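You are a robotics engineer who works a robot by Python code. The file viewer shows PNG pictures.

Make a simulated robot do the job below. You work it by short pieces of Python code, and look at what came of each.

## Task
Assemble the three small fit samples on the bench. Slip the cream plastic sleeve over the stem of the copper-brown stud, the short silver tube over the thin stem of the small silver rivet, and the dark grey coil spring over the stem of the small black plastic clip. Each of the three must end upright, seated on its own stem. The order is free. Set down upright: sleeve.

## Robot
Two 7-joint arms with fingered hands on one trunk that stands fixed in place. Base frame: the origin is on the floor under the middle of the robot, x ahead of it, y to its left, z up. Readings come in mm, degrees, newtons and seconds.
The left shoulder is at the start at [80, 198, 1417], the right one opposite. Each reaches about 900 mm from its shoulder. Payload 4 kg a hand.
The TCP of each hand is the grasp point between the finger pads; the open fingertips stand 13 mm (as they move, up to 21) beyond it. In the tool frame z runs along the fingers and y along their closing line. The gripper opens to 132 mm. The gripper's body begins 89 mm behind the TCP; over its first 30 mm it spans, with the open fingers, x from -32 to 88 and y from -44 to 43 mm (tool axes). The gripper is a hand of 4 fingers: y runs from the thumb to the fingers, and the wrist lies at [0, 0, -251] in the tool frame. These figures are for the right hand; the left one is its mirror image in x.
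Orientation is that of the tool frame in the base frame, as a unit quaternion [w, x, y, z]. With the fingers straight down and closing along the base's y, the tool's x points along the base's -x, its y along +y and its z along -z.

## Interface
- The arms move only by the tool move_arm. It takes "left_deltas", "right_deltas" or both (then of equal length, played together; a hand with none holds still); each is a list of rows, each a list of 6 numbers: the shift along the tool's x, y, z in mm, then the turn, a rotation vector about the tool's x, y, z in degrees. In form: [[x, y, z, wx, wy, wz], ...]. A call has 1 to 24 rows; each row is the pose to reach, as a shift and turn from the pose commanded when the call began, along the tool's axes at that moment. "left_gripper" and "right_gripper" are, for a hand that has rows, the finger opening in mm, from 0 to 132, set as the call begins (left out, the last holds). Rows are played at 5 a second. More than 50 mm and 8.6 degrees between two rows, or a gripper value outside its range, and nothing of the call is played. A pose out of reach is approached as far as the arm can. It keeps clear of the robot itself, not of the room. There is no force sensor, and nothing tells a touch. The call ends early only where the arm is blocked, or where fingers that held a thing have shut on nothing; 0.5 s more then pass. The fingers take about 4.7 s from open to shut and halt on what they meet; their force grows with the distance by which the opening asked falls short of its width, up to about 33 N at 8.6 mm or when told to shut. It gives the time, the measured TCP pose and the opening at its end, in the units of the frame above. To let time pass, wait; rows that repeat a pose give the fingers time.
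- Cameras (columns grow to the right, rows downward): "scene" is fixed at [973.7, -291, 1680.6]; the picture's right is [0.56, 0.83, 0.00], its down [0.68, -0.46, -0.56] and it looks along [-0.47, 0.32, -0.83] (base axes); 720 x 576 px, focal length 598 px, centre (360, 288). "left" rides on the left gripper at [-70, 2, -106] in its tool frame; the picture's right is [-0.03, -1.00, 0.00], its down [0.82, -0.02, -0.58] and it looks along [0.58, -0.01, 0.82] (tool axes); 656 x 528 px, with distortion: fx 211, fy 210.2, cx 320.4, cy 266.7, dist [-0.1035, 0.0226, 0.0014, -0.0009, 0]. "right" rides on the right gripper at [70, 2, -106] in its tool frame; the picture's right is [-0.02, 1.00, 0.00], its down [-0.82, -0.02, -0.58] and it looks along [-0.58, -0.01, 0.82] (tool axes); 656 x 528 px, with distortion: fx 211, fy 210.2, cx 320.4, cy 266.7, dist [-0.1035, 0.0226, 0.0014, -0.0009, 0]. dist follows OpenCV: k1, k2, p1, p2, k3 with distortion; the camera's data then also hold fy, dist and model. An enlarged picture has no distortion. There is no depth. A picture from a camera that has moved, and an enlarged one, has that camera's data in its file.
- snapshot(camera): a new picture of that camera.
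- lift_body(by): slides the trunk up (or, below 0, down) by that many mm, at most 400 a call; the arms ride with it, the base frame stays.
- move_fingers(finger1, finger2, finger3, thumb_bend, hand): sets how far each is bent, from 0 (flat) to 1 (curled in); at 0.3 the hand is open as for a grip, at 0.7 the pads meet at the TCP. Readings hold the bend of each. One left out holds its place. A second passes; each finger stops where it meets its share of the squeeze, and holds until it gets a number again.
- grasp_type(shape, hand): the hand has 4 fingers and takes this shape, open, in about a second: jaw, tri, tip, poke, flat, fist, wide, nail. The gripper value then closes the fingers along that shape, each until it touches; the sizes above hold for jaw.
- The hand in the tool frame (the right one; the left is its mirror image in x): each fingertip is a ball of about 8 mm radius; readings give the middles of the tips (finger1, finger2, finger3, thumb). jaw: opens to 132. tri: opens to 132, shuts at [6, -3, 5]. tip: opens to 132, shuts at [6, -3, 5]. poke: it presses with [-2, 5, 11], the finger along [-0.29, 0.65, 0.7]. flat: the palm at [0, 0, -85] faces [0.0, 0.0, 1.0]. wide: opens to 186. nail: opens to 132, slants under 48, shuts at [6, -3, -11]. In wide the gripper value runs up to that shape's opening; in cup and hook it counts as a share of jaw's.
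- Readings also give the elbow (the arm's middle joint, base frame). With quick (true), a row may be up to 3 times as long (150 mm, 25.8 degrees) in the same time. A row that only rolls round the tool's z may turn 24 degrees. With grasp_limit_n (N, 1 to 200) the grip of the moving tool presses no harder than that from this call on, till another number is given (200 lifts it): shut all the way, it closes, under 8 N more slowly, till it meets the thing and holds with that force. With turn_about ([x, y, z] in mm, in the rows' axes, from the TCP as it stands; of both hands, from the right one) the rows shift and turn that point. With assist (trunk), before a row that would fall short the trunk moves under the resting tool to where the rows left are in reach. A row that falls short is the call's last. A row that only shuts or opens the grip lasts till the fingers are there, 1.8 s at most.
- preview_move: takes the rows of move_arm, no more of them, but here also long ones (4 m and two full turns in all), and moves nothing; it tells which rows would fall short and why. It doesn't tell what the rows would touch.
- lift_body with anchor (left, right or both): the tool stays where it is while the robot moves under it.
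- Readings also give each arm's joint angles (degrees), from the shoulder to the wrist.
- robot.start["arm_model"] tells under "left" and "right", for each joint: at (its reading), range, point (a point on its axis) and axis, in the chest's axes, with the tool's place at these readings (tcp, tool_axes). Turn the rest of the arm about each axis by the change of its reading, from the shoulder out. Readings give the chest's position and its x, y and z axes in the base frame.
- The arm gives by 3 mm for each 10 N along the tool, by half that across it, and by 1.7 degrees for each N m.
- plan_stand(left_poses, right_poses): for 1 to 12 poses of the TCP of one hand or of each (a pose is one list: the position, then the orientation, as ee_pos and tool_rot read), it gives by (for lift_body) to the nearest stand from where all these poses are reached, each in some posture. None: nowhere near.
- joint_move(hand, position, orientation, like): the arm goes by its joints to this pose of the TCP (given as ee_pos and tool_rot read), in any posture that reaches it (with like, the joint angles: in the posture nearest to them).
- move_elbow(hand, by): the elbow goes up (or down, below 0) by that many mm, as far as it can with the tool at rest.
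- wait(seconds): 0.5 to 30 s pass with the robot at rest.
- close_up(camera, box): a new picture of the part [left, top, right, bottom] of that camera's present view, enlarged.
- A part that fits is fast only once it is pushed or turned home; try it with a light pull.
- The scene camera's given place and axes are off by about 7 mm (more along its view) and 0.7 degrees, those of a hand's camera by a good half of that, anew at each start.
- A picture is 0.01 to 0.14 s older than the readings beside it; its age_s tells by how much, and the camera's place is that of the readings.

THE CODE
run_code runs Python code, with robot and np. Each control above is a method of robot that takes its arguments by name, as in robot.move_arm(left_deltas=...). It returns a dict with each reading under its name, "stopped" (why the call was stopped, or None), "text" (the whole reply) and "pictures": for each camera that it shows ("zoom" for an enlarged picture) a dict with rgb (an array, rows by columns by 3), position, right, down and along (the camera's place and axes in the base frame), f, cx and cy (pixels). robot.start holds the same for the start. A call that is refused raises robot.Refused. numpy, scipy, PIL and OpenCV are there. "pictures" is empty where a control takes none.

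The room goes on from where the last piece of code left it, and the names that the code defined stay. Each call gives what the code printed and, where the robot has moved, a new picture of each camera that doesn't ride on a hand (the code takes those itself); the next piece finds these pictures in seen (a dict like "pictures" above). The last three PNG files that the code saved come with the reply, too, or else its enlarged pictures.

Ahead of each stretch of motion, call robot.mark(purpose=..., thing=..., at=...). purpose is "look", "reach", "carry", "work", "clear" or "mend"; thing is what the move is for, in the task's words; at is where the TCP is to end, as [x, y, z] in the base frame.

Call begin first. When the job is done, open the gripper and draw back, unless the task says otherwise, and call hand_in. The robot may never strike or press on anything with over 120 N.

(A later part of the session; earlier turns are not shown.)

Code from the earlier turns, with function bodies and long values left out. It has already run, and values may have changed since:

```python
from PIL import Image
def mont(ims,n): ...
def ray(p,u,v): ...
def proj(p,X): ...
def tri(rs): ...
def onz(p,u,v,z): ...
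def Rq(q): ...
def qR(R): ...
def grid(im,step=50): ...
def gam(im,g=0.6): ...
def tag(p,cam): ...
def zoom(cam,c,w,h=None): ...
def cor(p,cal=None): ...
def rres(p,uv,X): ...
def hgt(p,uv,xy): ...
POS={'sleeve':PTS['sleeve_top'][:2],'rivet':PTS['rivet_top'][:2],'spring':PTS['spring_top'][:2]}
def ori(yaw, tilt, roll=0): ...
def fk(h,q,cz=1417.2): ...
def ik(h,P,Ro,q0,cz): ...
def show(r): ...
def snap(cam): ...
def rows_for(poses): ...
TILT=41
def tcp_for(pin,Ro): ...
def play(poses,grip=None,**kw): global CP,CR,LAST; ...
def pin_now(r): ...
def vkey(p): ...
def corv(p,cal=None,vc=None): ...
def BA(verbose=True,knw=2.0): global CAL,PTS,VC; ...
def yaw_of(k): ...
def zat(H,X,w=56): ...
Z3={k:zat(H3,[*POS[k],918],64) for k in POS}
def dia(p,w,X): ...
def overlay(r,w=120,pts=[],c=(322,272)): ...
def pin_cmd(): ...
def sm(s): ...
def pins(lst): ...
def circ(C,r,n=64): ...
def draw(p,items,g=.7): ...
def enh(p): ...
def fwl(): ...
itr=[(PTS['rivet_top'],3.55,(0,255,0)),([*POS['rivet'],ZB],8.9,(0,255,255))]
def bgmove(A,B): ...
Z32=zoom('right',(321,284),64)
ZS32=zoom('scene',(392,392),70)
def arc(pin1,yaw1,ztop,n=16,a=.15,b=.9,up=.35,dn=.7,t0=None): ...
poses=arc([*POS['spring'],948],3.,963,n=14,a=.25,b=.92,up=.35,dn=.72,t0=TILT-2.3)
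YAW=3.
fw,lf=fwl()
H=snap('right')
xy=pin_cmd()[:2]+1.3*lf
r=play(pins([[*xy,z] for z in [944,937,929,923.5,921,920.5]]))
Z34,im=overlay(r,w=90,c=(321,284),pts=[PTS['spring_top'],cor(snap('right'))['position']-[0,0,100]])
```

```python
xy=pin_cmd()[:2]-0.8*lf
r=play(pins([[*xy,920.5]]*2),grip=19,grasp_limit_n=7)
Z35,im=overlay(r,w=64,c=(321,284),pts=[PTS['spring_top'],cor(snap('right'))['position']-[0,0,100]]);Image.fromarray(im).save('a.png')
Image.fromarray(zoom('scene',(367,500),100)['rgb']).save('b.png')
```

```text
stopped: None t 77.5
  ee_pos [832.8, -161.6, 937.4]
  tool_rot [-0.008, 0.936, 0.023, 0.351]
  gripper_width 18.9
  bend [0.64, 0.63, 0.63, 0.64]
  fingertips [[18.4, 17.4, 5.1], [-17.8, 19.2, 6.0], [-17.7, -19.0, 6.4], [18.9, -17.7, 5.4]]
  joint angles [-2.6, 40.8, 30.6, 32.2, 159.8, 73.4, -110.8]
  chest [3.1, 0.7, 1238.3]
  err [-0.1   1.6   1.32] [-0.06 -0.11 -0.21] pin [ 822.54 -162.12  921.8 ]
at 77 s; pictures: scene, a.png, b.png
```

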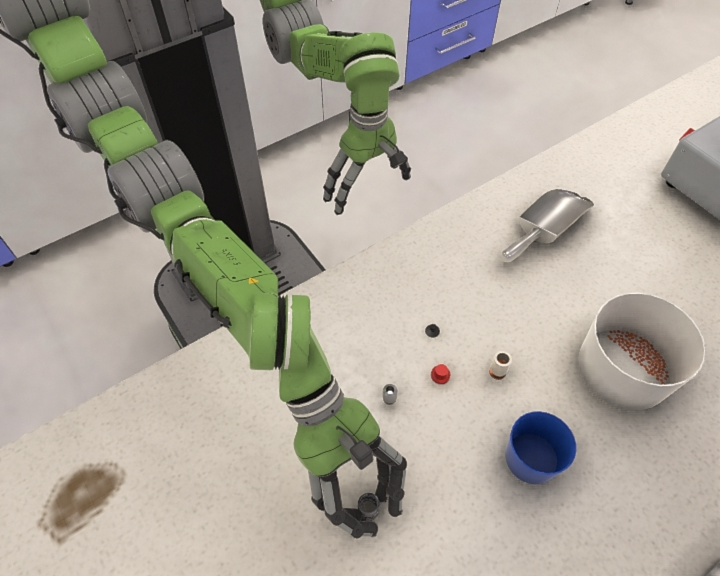

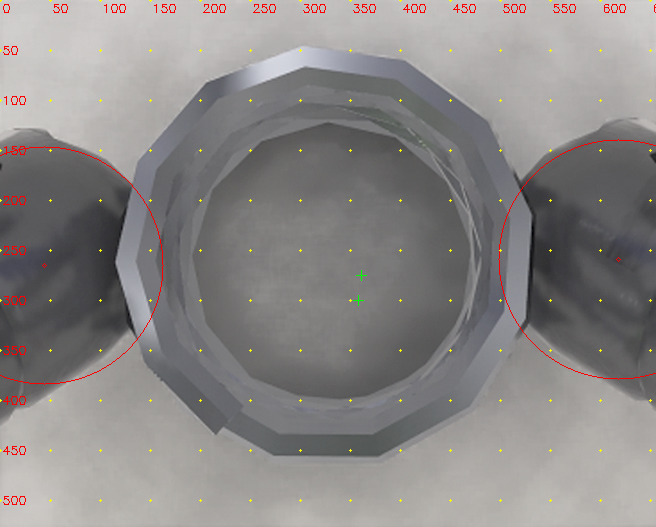

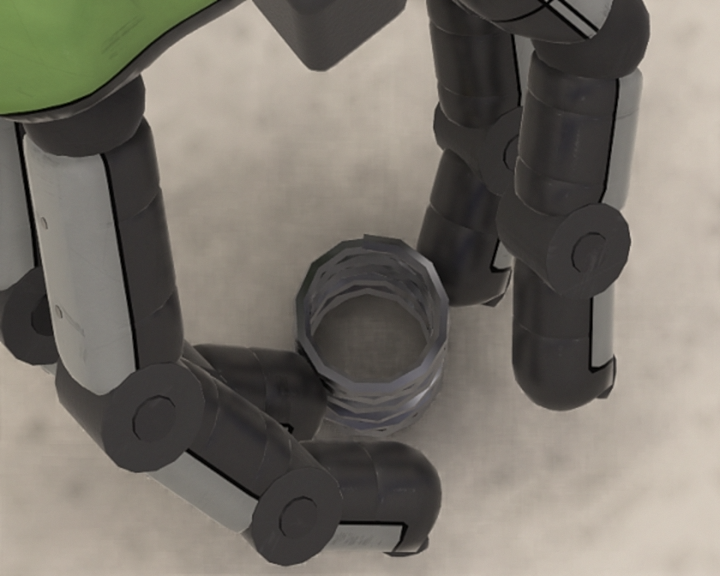

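```python
poses=arc([*POS['clip'],950],8.,980,n=19,a=.14,b=.84,up=.32,dn=.72)
print(robot.preview_move(right_deltas=rows_for(poses))['text'])
robot.mark(purpose='carry',thing='dark grey coil spring',at=[float(round(v)) for v in tcp_for([*POS['clip'],924],poses[-1][1])])
r=play(poses);YAW=8.;fw,lf=fwl()
ctop=hgt(Z3['clip'],(283,254),POS['clip']);print(ctop)
Z36,im=overlay(r,w=64,c=(321,284),pts=[PTS['clip_fl'],cor(snap('right'))['position']-[0,0,100]]);Image.fromarray(im).save('a.png')
itc=[(PTS['clip_fl'],10.9,(0,255,0))]
ZS36=zoom('scene',(433,324),70)
Image.fromarray(grid(draw(ZS36,itc))).save('b.png');print(r['chest axes'])
Image.fromarray(enh(Z36)).save('c.png')
```

```text
every row is in reach
right fingertips at the last pose, as now bent (base frame): [[696.0, 50.0, 974.0], [670.0, 44.0, 950.0], [665.0, 82.0, 950.0], [692.0, 84.0, 974.0]]
stopped: None t 81.7
  ee_pos [676.8, 64.1, 967.6]
  tool_rot [-0.025, 0.935, 0.064, 0.349]
  gripper_width 18.8
  bend [0.64, 0.64, 0.64, 0.64]
  fingertips [[18.1, 17.5, 4.3], [-18.2, 17.8, 5.5], [-17.4, -18.1, 4.4], [18.9, -17.7, 5.4]]
  joint angles [-28.8, 13.0, 54.5, 50.6, 137.7, 94.8, -99.8]
  chest [2.0, 0.3, 1239.8]
  err [-1.02  0.05  2.02] [ 0.11  0.07 -0.12] pin [666.57  62.72 952.03]
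[667.64  62.62 921.53]
[[1.0, 0.0, -0.0017], [0.0, 1.0, -0.0006], [0.0017, 0.0006, 1.0]]
at 82 s; pictures: scene, a.png, b.png, c.png
```

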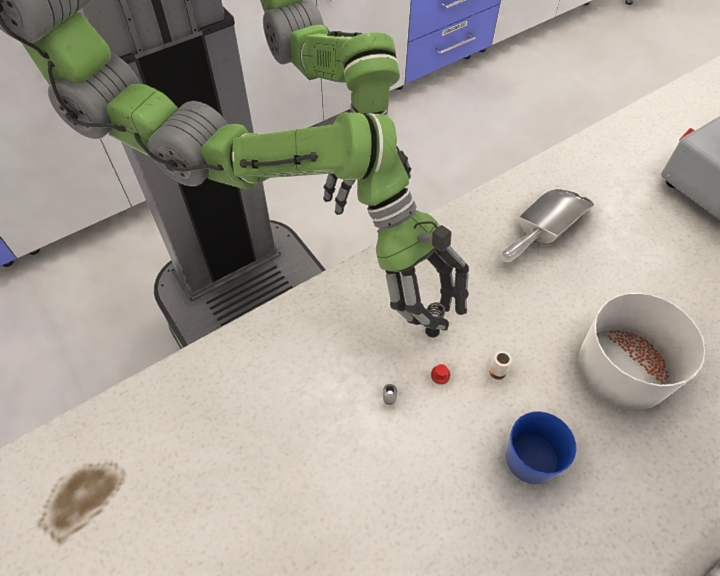

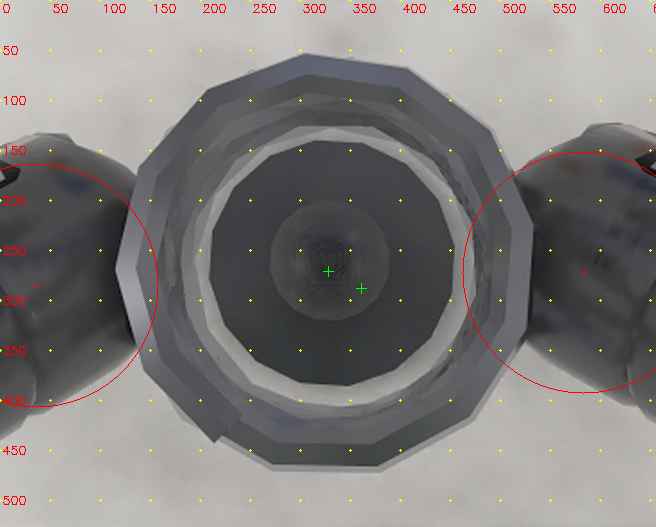

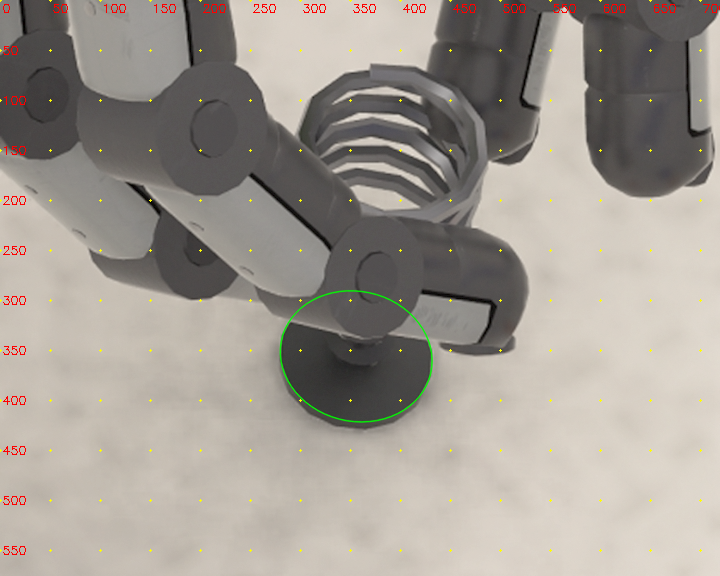

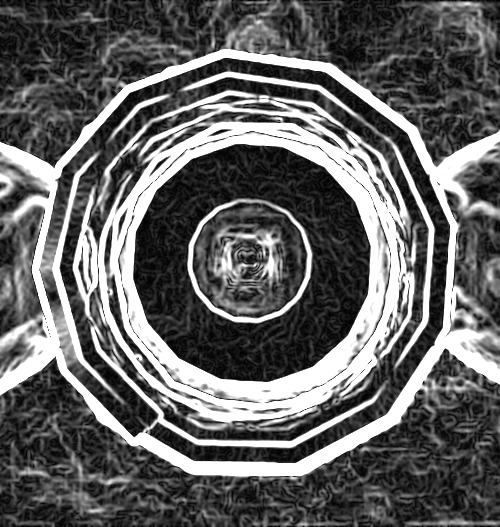

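```python
xy=pin_cmd()[:2]+0.4*lf+0.5*fw
r=play(pins([[*xy,z] for z in [948,944,939,934,930,927,925,923.5]]))
Z37,im=overlay(r,w=64,c=(321,284),pts=[PTS['clip_fl'],cor(snap('right'))['position']-[0,0,100]]);Image.fromarray(im).save('a.png')
ZS37=zoom('scene',(433,324),70)
Image.fromarray(grid(draw(ZS37,itc))).save('b.png');print(r['chest axes'])
Image.fromarray(enh(Z37)).save('c.png')
```

```text
stopped: None t 83.7
  ee_pos [677.6, 64.5, 939.2]
  tool_rot [-0.025, 0.935, 0.063, 0.349]
  gripper_width 18.9
  bend [0.64, 0.64, 0.64, 0.64]
  fingertips [[18.1, 17.5, 4.3], [-18.2, 17.8, 5.5], [-17.4, -18.1, 4.4], [18.9, -17.7, 5.4]]
  joint angles [-29.0, 12.0, 51.9, 51.0, 139.1, 90.8, -97.2]
  chest [2.0, 0.3, 1239.8]
  err [-0.66 -0.02  0.12] [ 0.15  0.07 -0.23] pin [667.37  63.15 923.63]
[[1.0, 0.0, -0.0017], [0.0, 1.0, -0.0006], [0.0017, 0.0006, 1.0]]
at 84 s; pictures: scene, a.png, b.png, c.png
```

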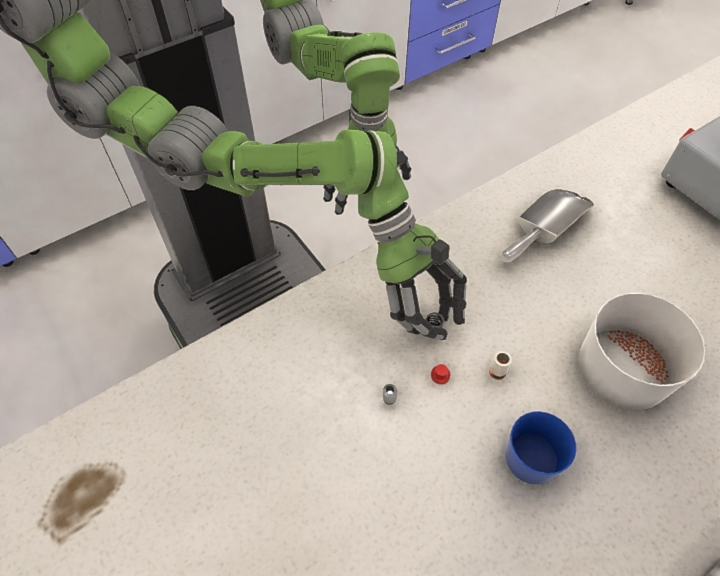

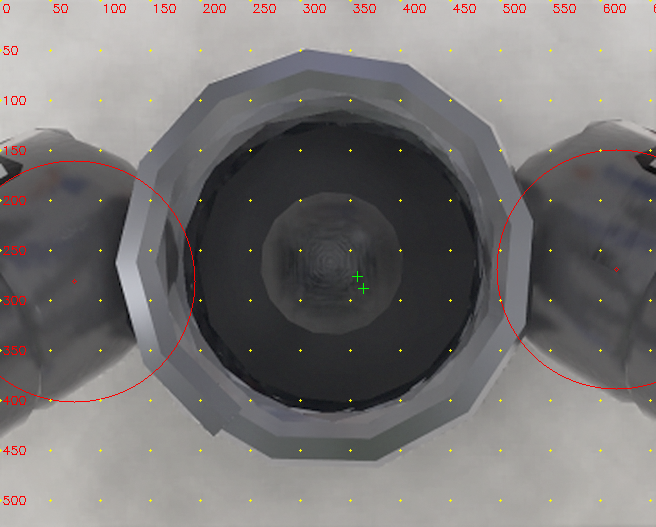

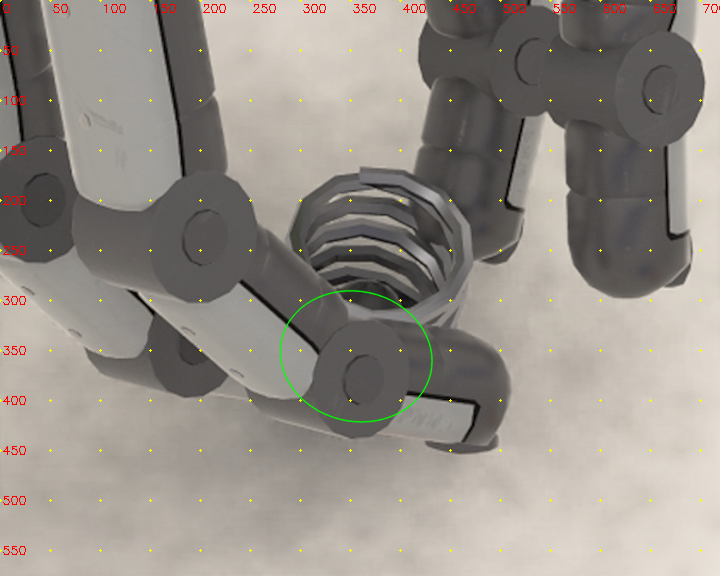

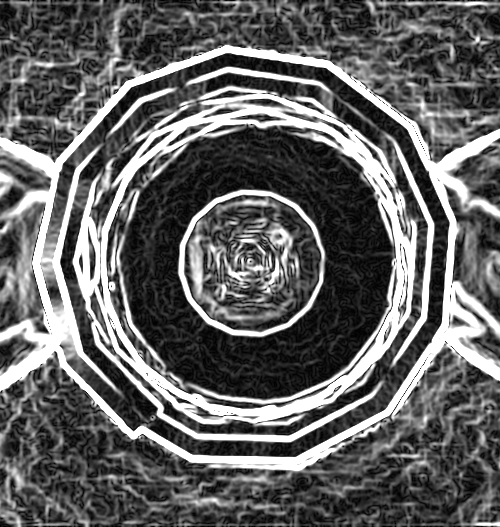

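```python
robot.mark(purpose='work',thing='dark grey coil spring',at=[678,64,936])
r=play(pins([[*xy,z] for z in [922.5,921.4,920.4]]))
Z38,im=overlay(r,w=64,c=(321,284),pts=[PTS['clip_fl'],cor(snap('right'))['position']-[0,0,100]]);Image.fromarray(im).save('a.png')
ZS38=zoom('scene',(433,324),70)
Image.fromarray(grid(draw(ZS38,itc))).save('b.png');print(r['chest axes'])
Image.fromarray(mont([enh(Z37),enh(Z38)],2)).save('c.png')
```

```text
stopped: None t 84.7
  ee_pos [676.1, 66.4, 937.0]
  tool_rot [-0.025, 0.935, 0.063, 0.349]
  gripper_width 19.5
  bend [0.64, 0.64, 0.64, 0.64]
  fingertips [[18.1, 17.5, 4.3], [-18.2, 17.8, 5.5], [-17.4, -18.1, 4.4], [18.9, -17.7, 5.4]]
  joint angles [-29.0, 12.0, 51.6, 50.9, 139.2, 90.4, -96.9]
  chest [1.7, 0.3, 1239.8]
  err [-2.16  1.88  1.02] [ 0.15  0.07 -0.23] pin [665.87  65.05 921.43]
[[1.0, 0.0, -0.0015], [0.0, 1.0, -0.0006], [0.0015, 0.0006, 1.0]]
at 85 s; pictures: scene, a.png, b.png, c.png
```

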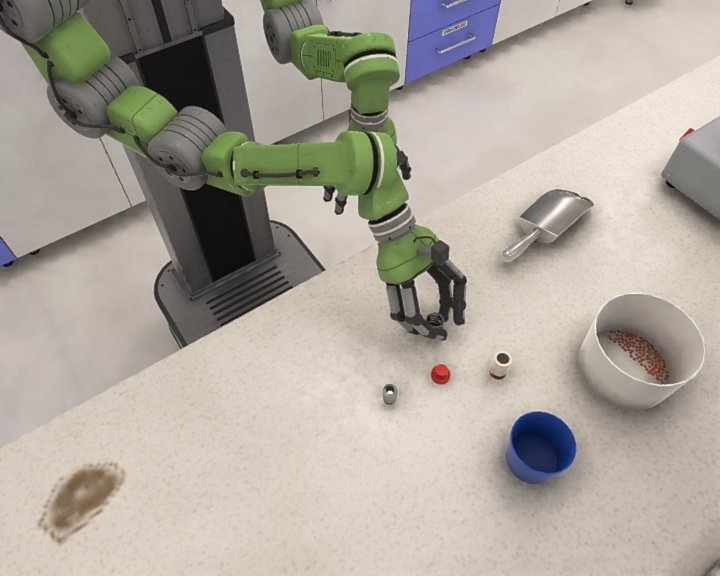

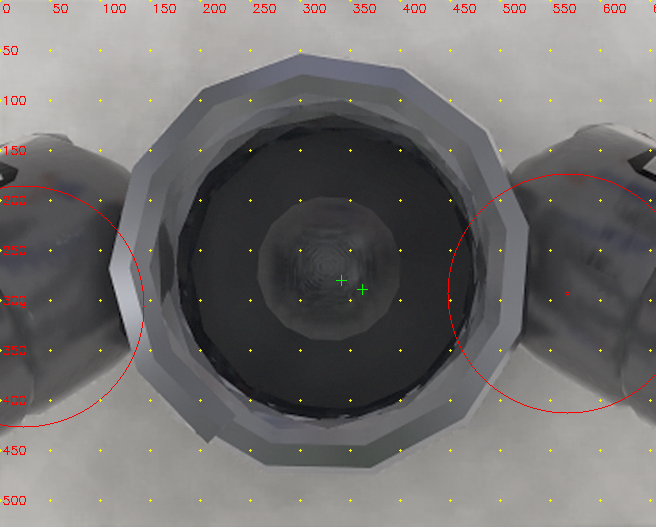

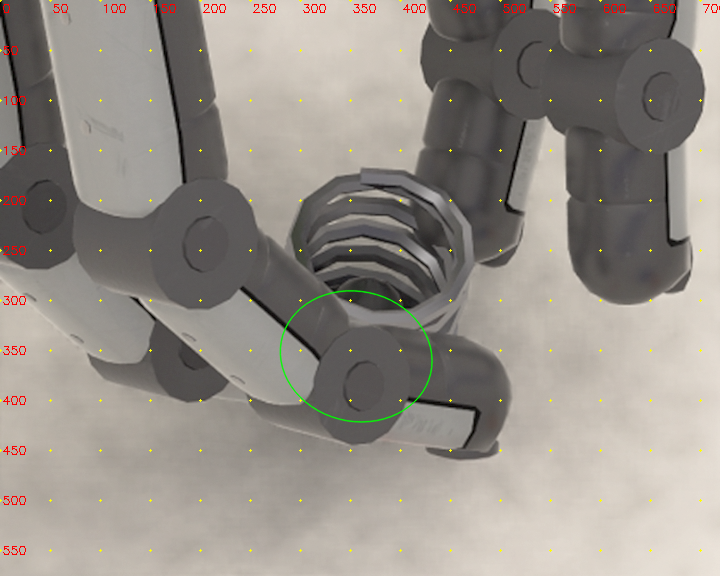

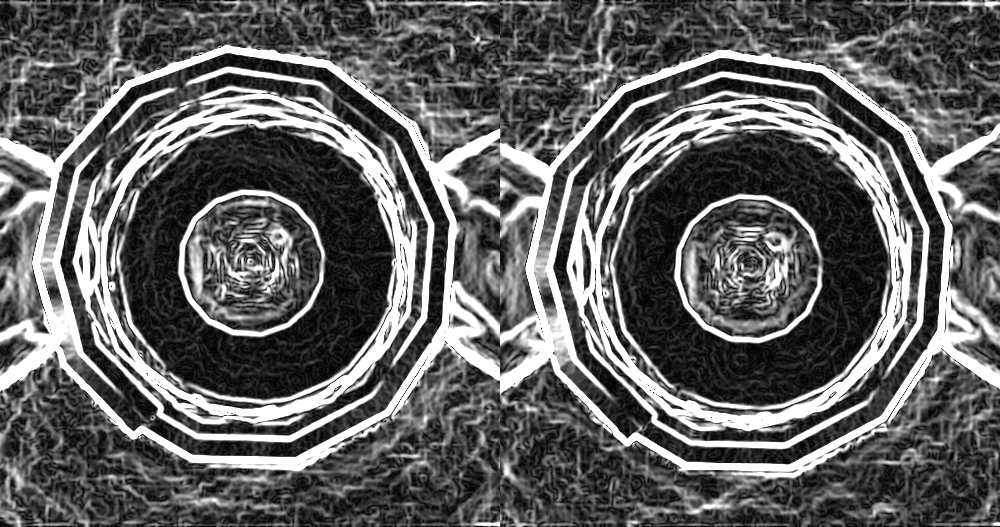

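```python
robot.mark(purpose='clear',thing='dark grey coil spring',at=[540,-40,1000])
r=play(pins([[*xy,921.2]]*2),grip=50)
Z39=zoom('right',(321,284),64);ZS39=zoom('scene',(433,324),70)
Image.fromarray(mont([gam(Z39['rgb'],.7)[:, :656],gam(ZS39['rgb'],.7)[:527,:656]],2)).save('a.png')
print(r['right_gripper_width'])
if r['right_gripper_width']>40:
    poses=arc([530,-40,985],8.,985,n=14,a=.27,b=1.0,up=.55)
    r=play(poses)
    H=snap('right')
    Zf={k:zat(H,[*POS[k],920],70) for k in ['stud','rivet','clip']}
    Sf={'stud':zoom('scene',(503,366),70),'rivet':zoom('scene',(392,392),70),'clip':zoom('scene',(433,324),70)}
    Image.fromarray(mont([Zf[k]['rgb'] for k in Zf]+[H['rgb'][:527]],2)).save('b.png')
    Image.fromarray(mont([Sf[k]['rgb'][:,120:600] for k in Sf],3)).save('c.png')
```

```text
stopped: None t 85.9
  ee_pos [677.6, 65.2, 936.6]
  tool_rot [-0.024, 0.935, 0.064, 0.349]
  gripper_width 50.3
  bend [0.55, 0.55, 0.55, 0.55]
  fingertips [[18.0, 33.0, 5.0], [-17.7, 32.4, 5.0], [-18.9, -33.8, 5.5], [17.7, -33.4, 4.7]]
  joint angles [-28.9, 12.1, 51.5, 50.9, 139.3, 90.3, -96.9]
  chest [2.1, 0.3, 1239.7]
  err [-0.66  0.68 -0.18] [ 0.    0.06 -0.16] pin [667.37  63.8  921.03]
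50.3
stopped: None t 89.2
  ee_pos [539.4, -38.5, 1001.8]
  tool_rot [-0.025, 0.935, 0.064, 0.349]
  gripper_width 50.3
  bend [0.55, 0.55, 0.55, 0.55]
  fingertips [[18.0, 33.0, 5.0], [-18.5, 32.8, 4.8], [-18.9, -33.8, 5.5], [17.7, -33.4, 4.7]]
  joint angles [-24.6, -26.7, 77.0, 82.5, 131.8, 113.6, -115.1]
  chest [0.5, 0.3, 1241.0]
  err [-0.8   0.07  1.22] [ 0.11  0.07 -0.12] pin [529.17 -39.88 986.23]
at 89 s; pictures: scene, a.png, b.png, c.png
```

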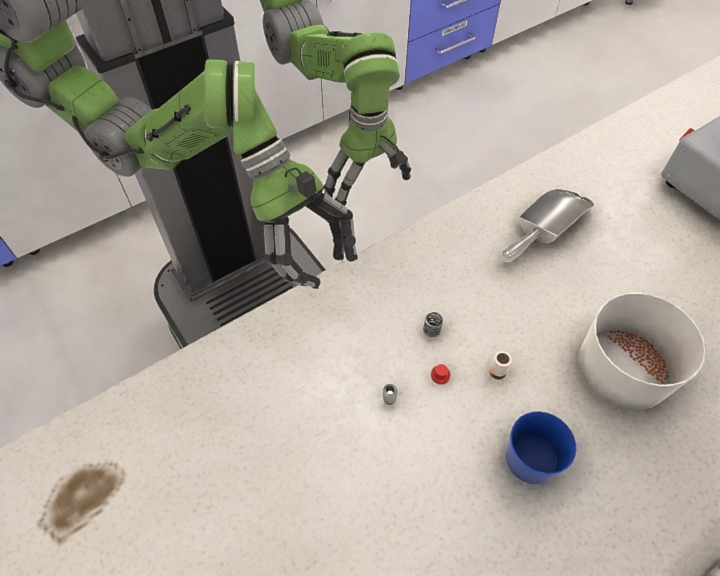

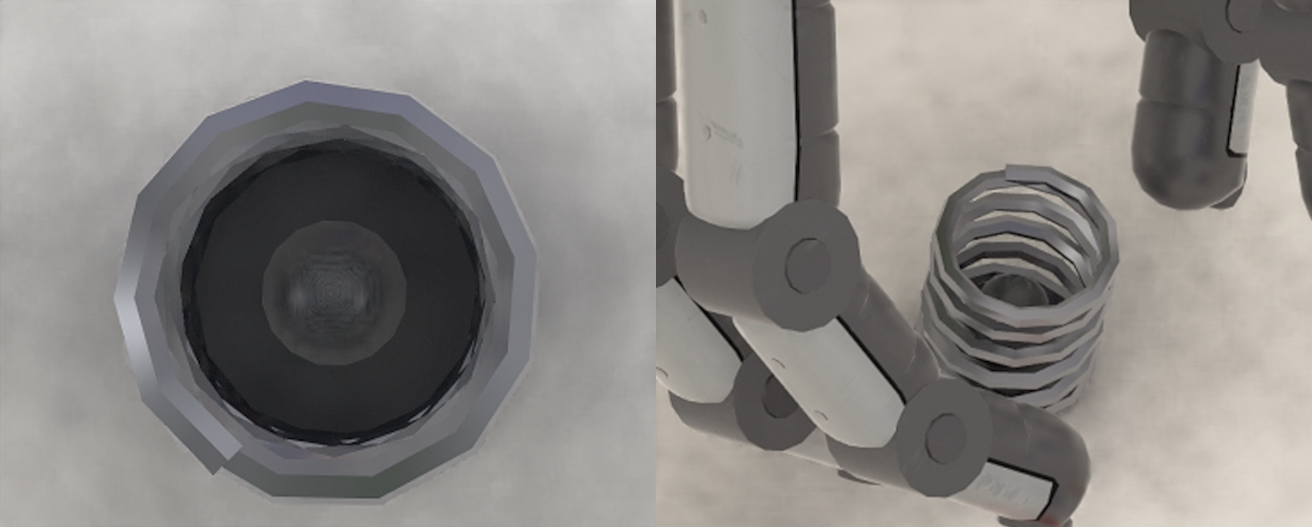

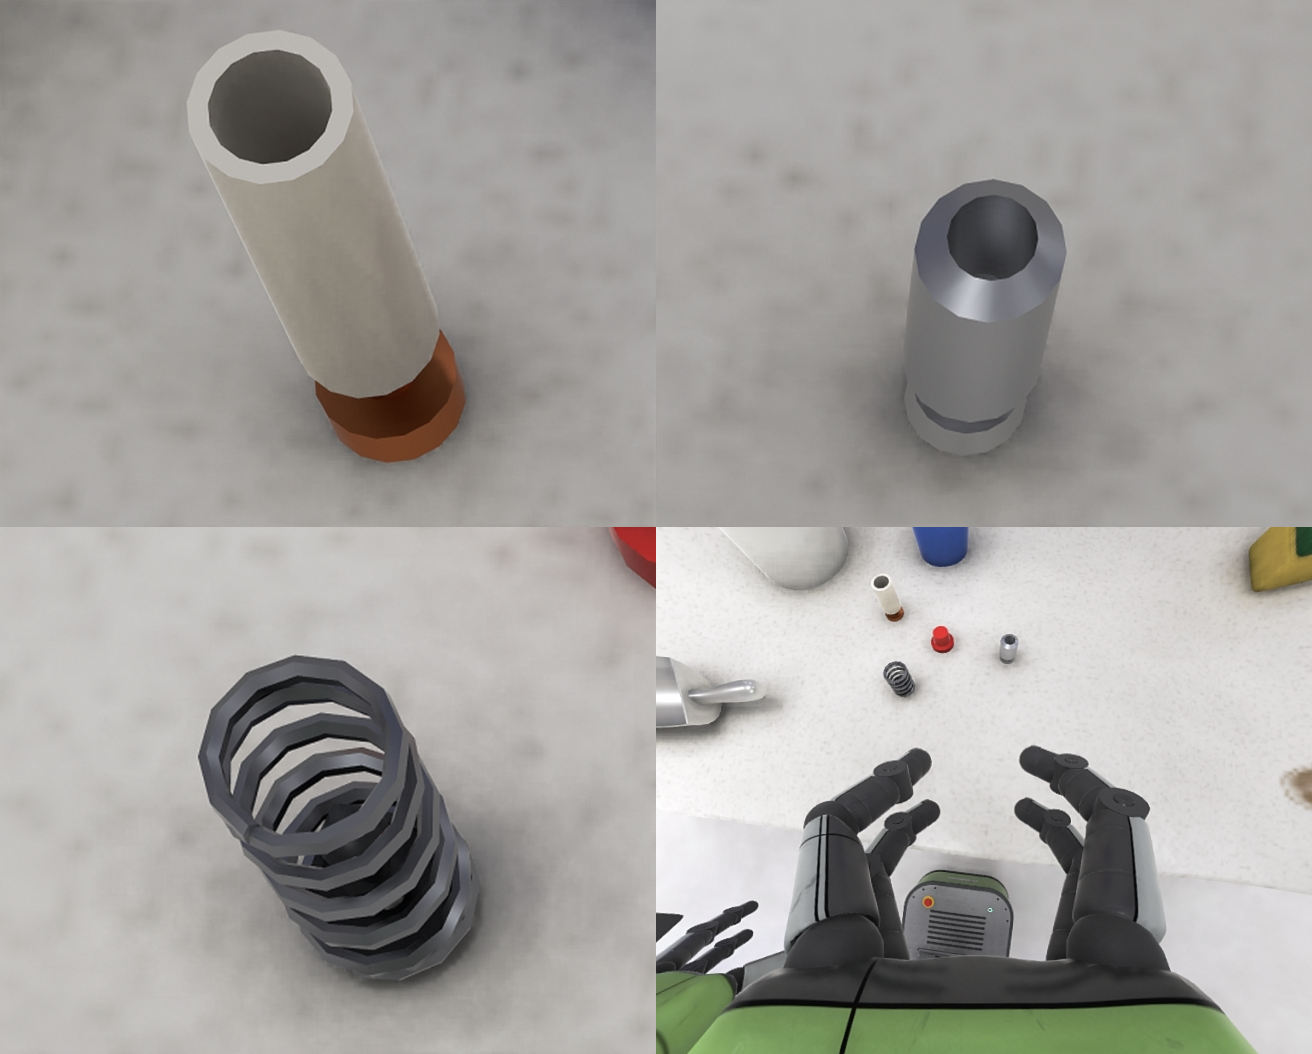

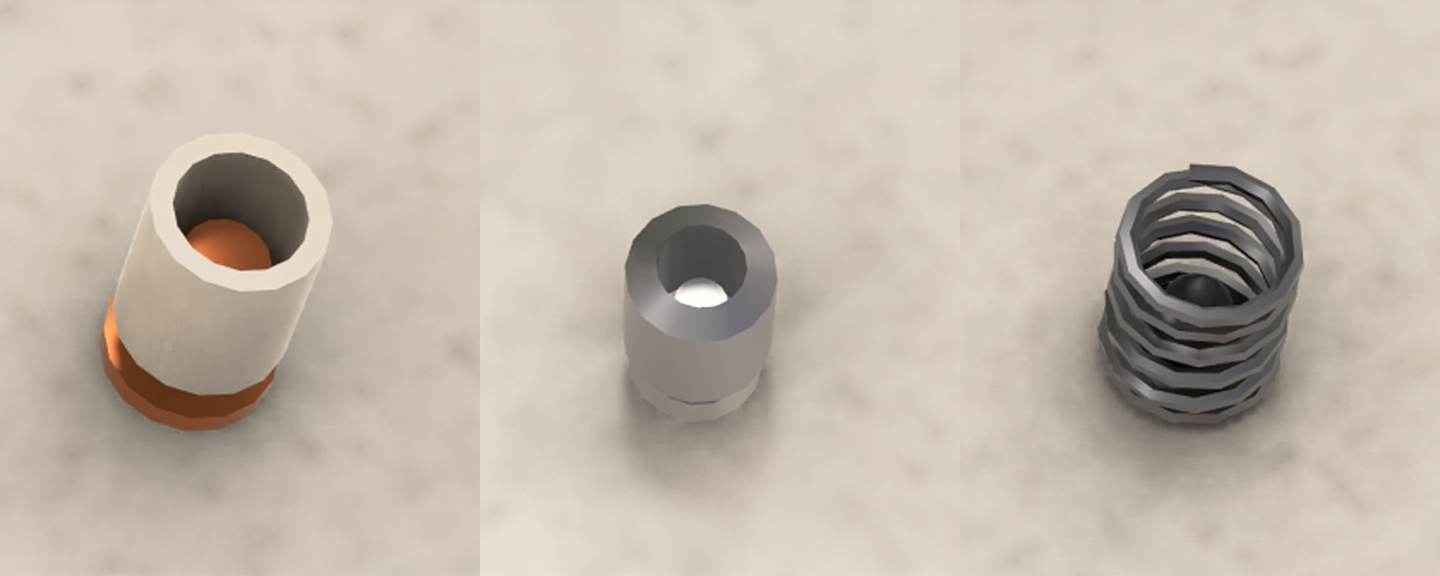

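Request:
hand_in()

```text
Handed in.
```

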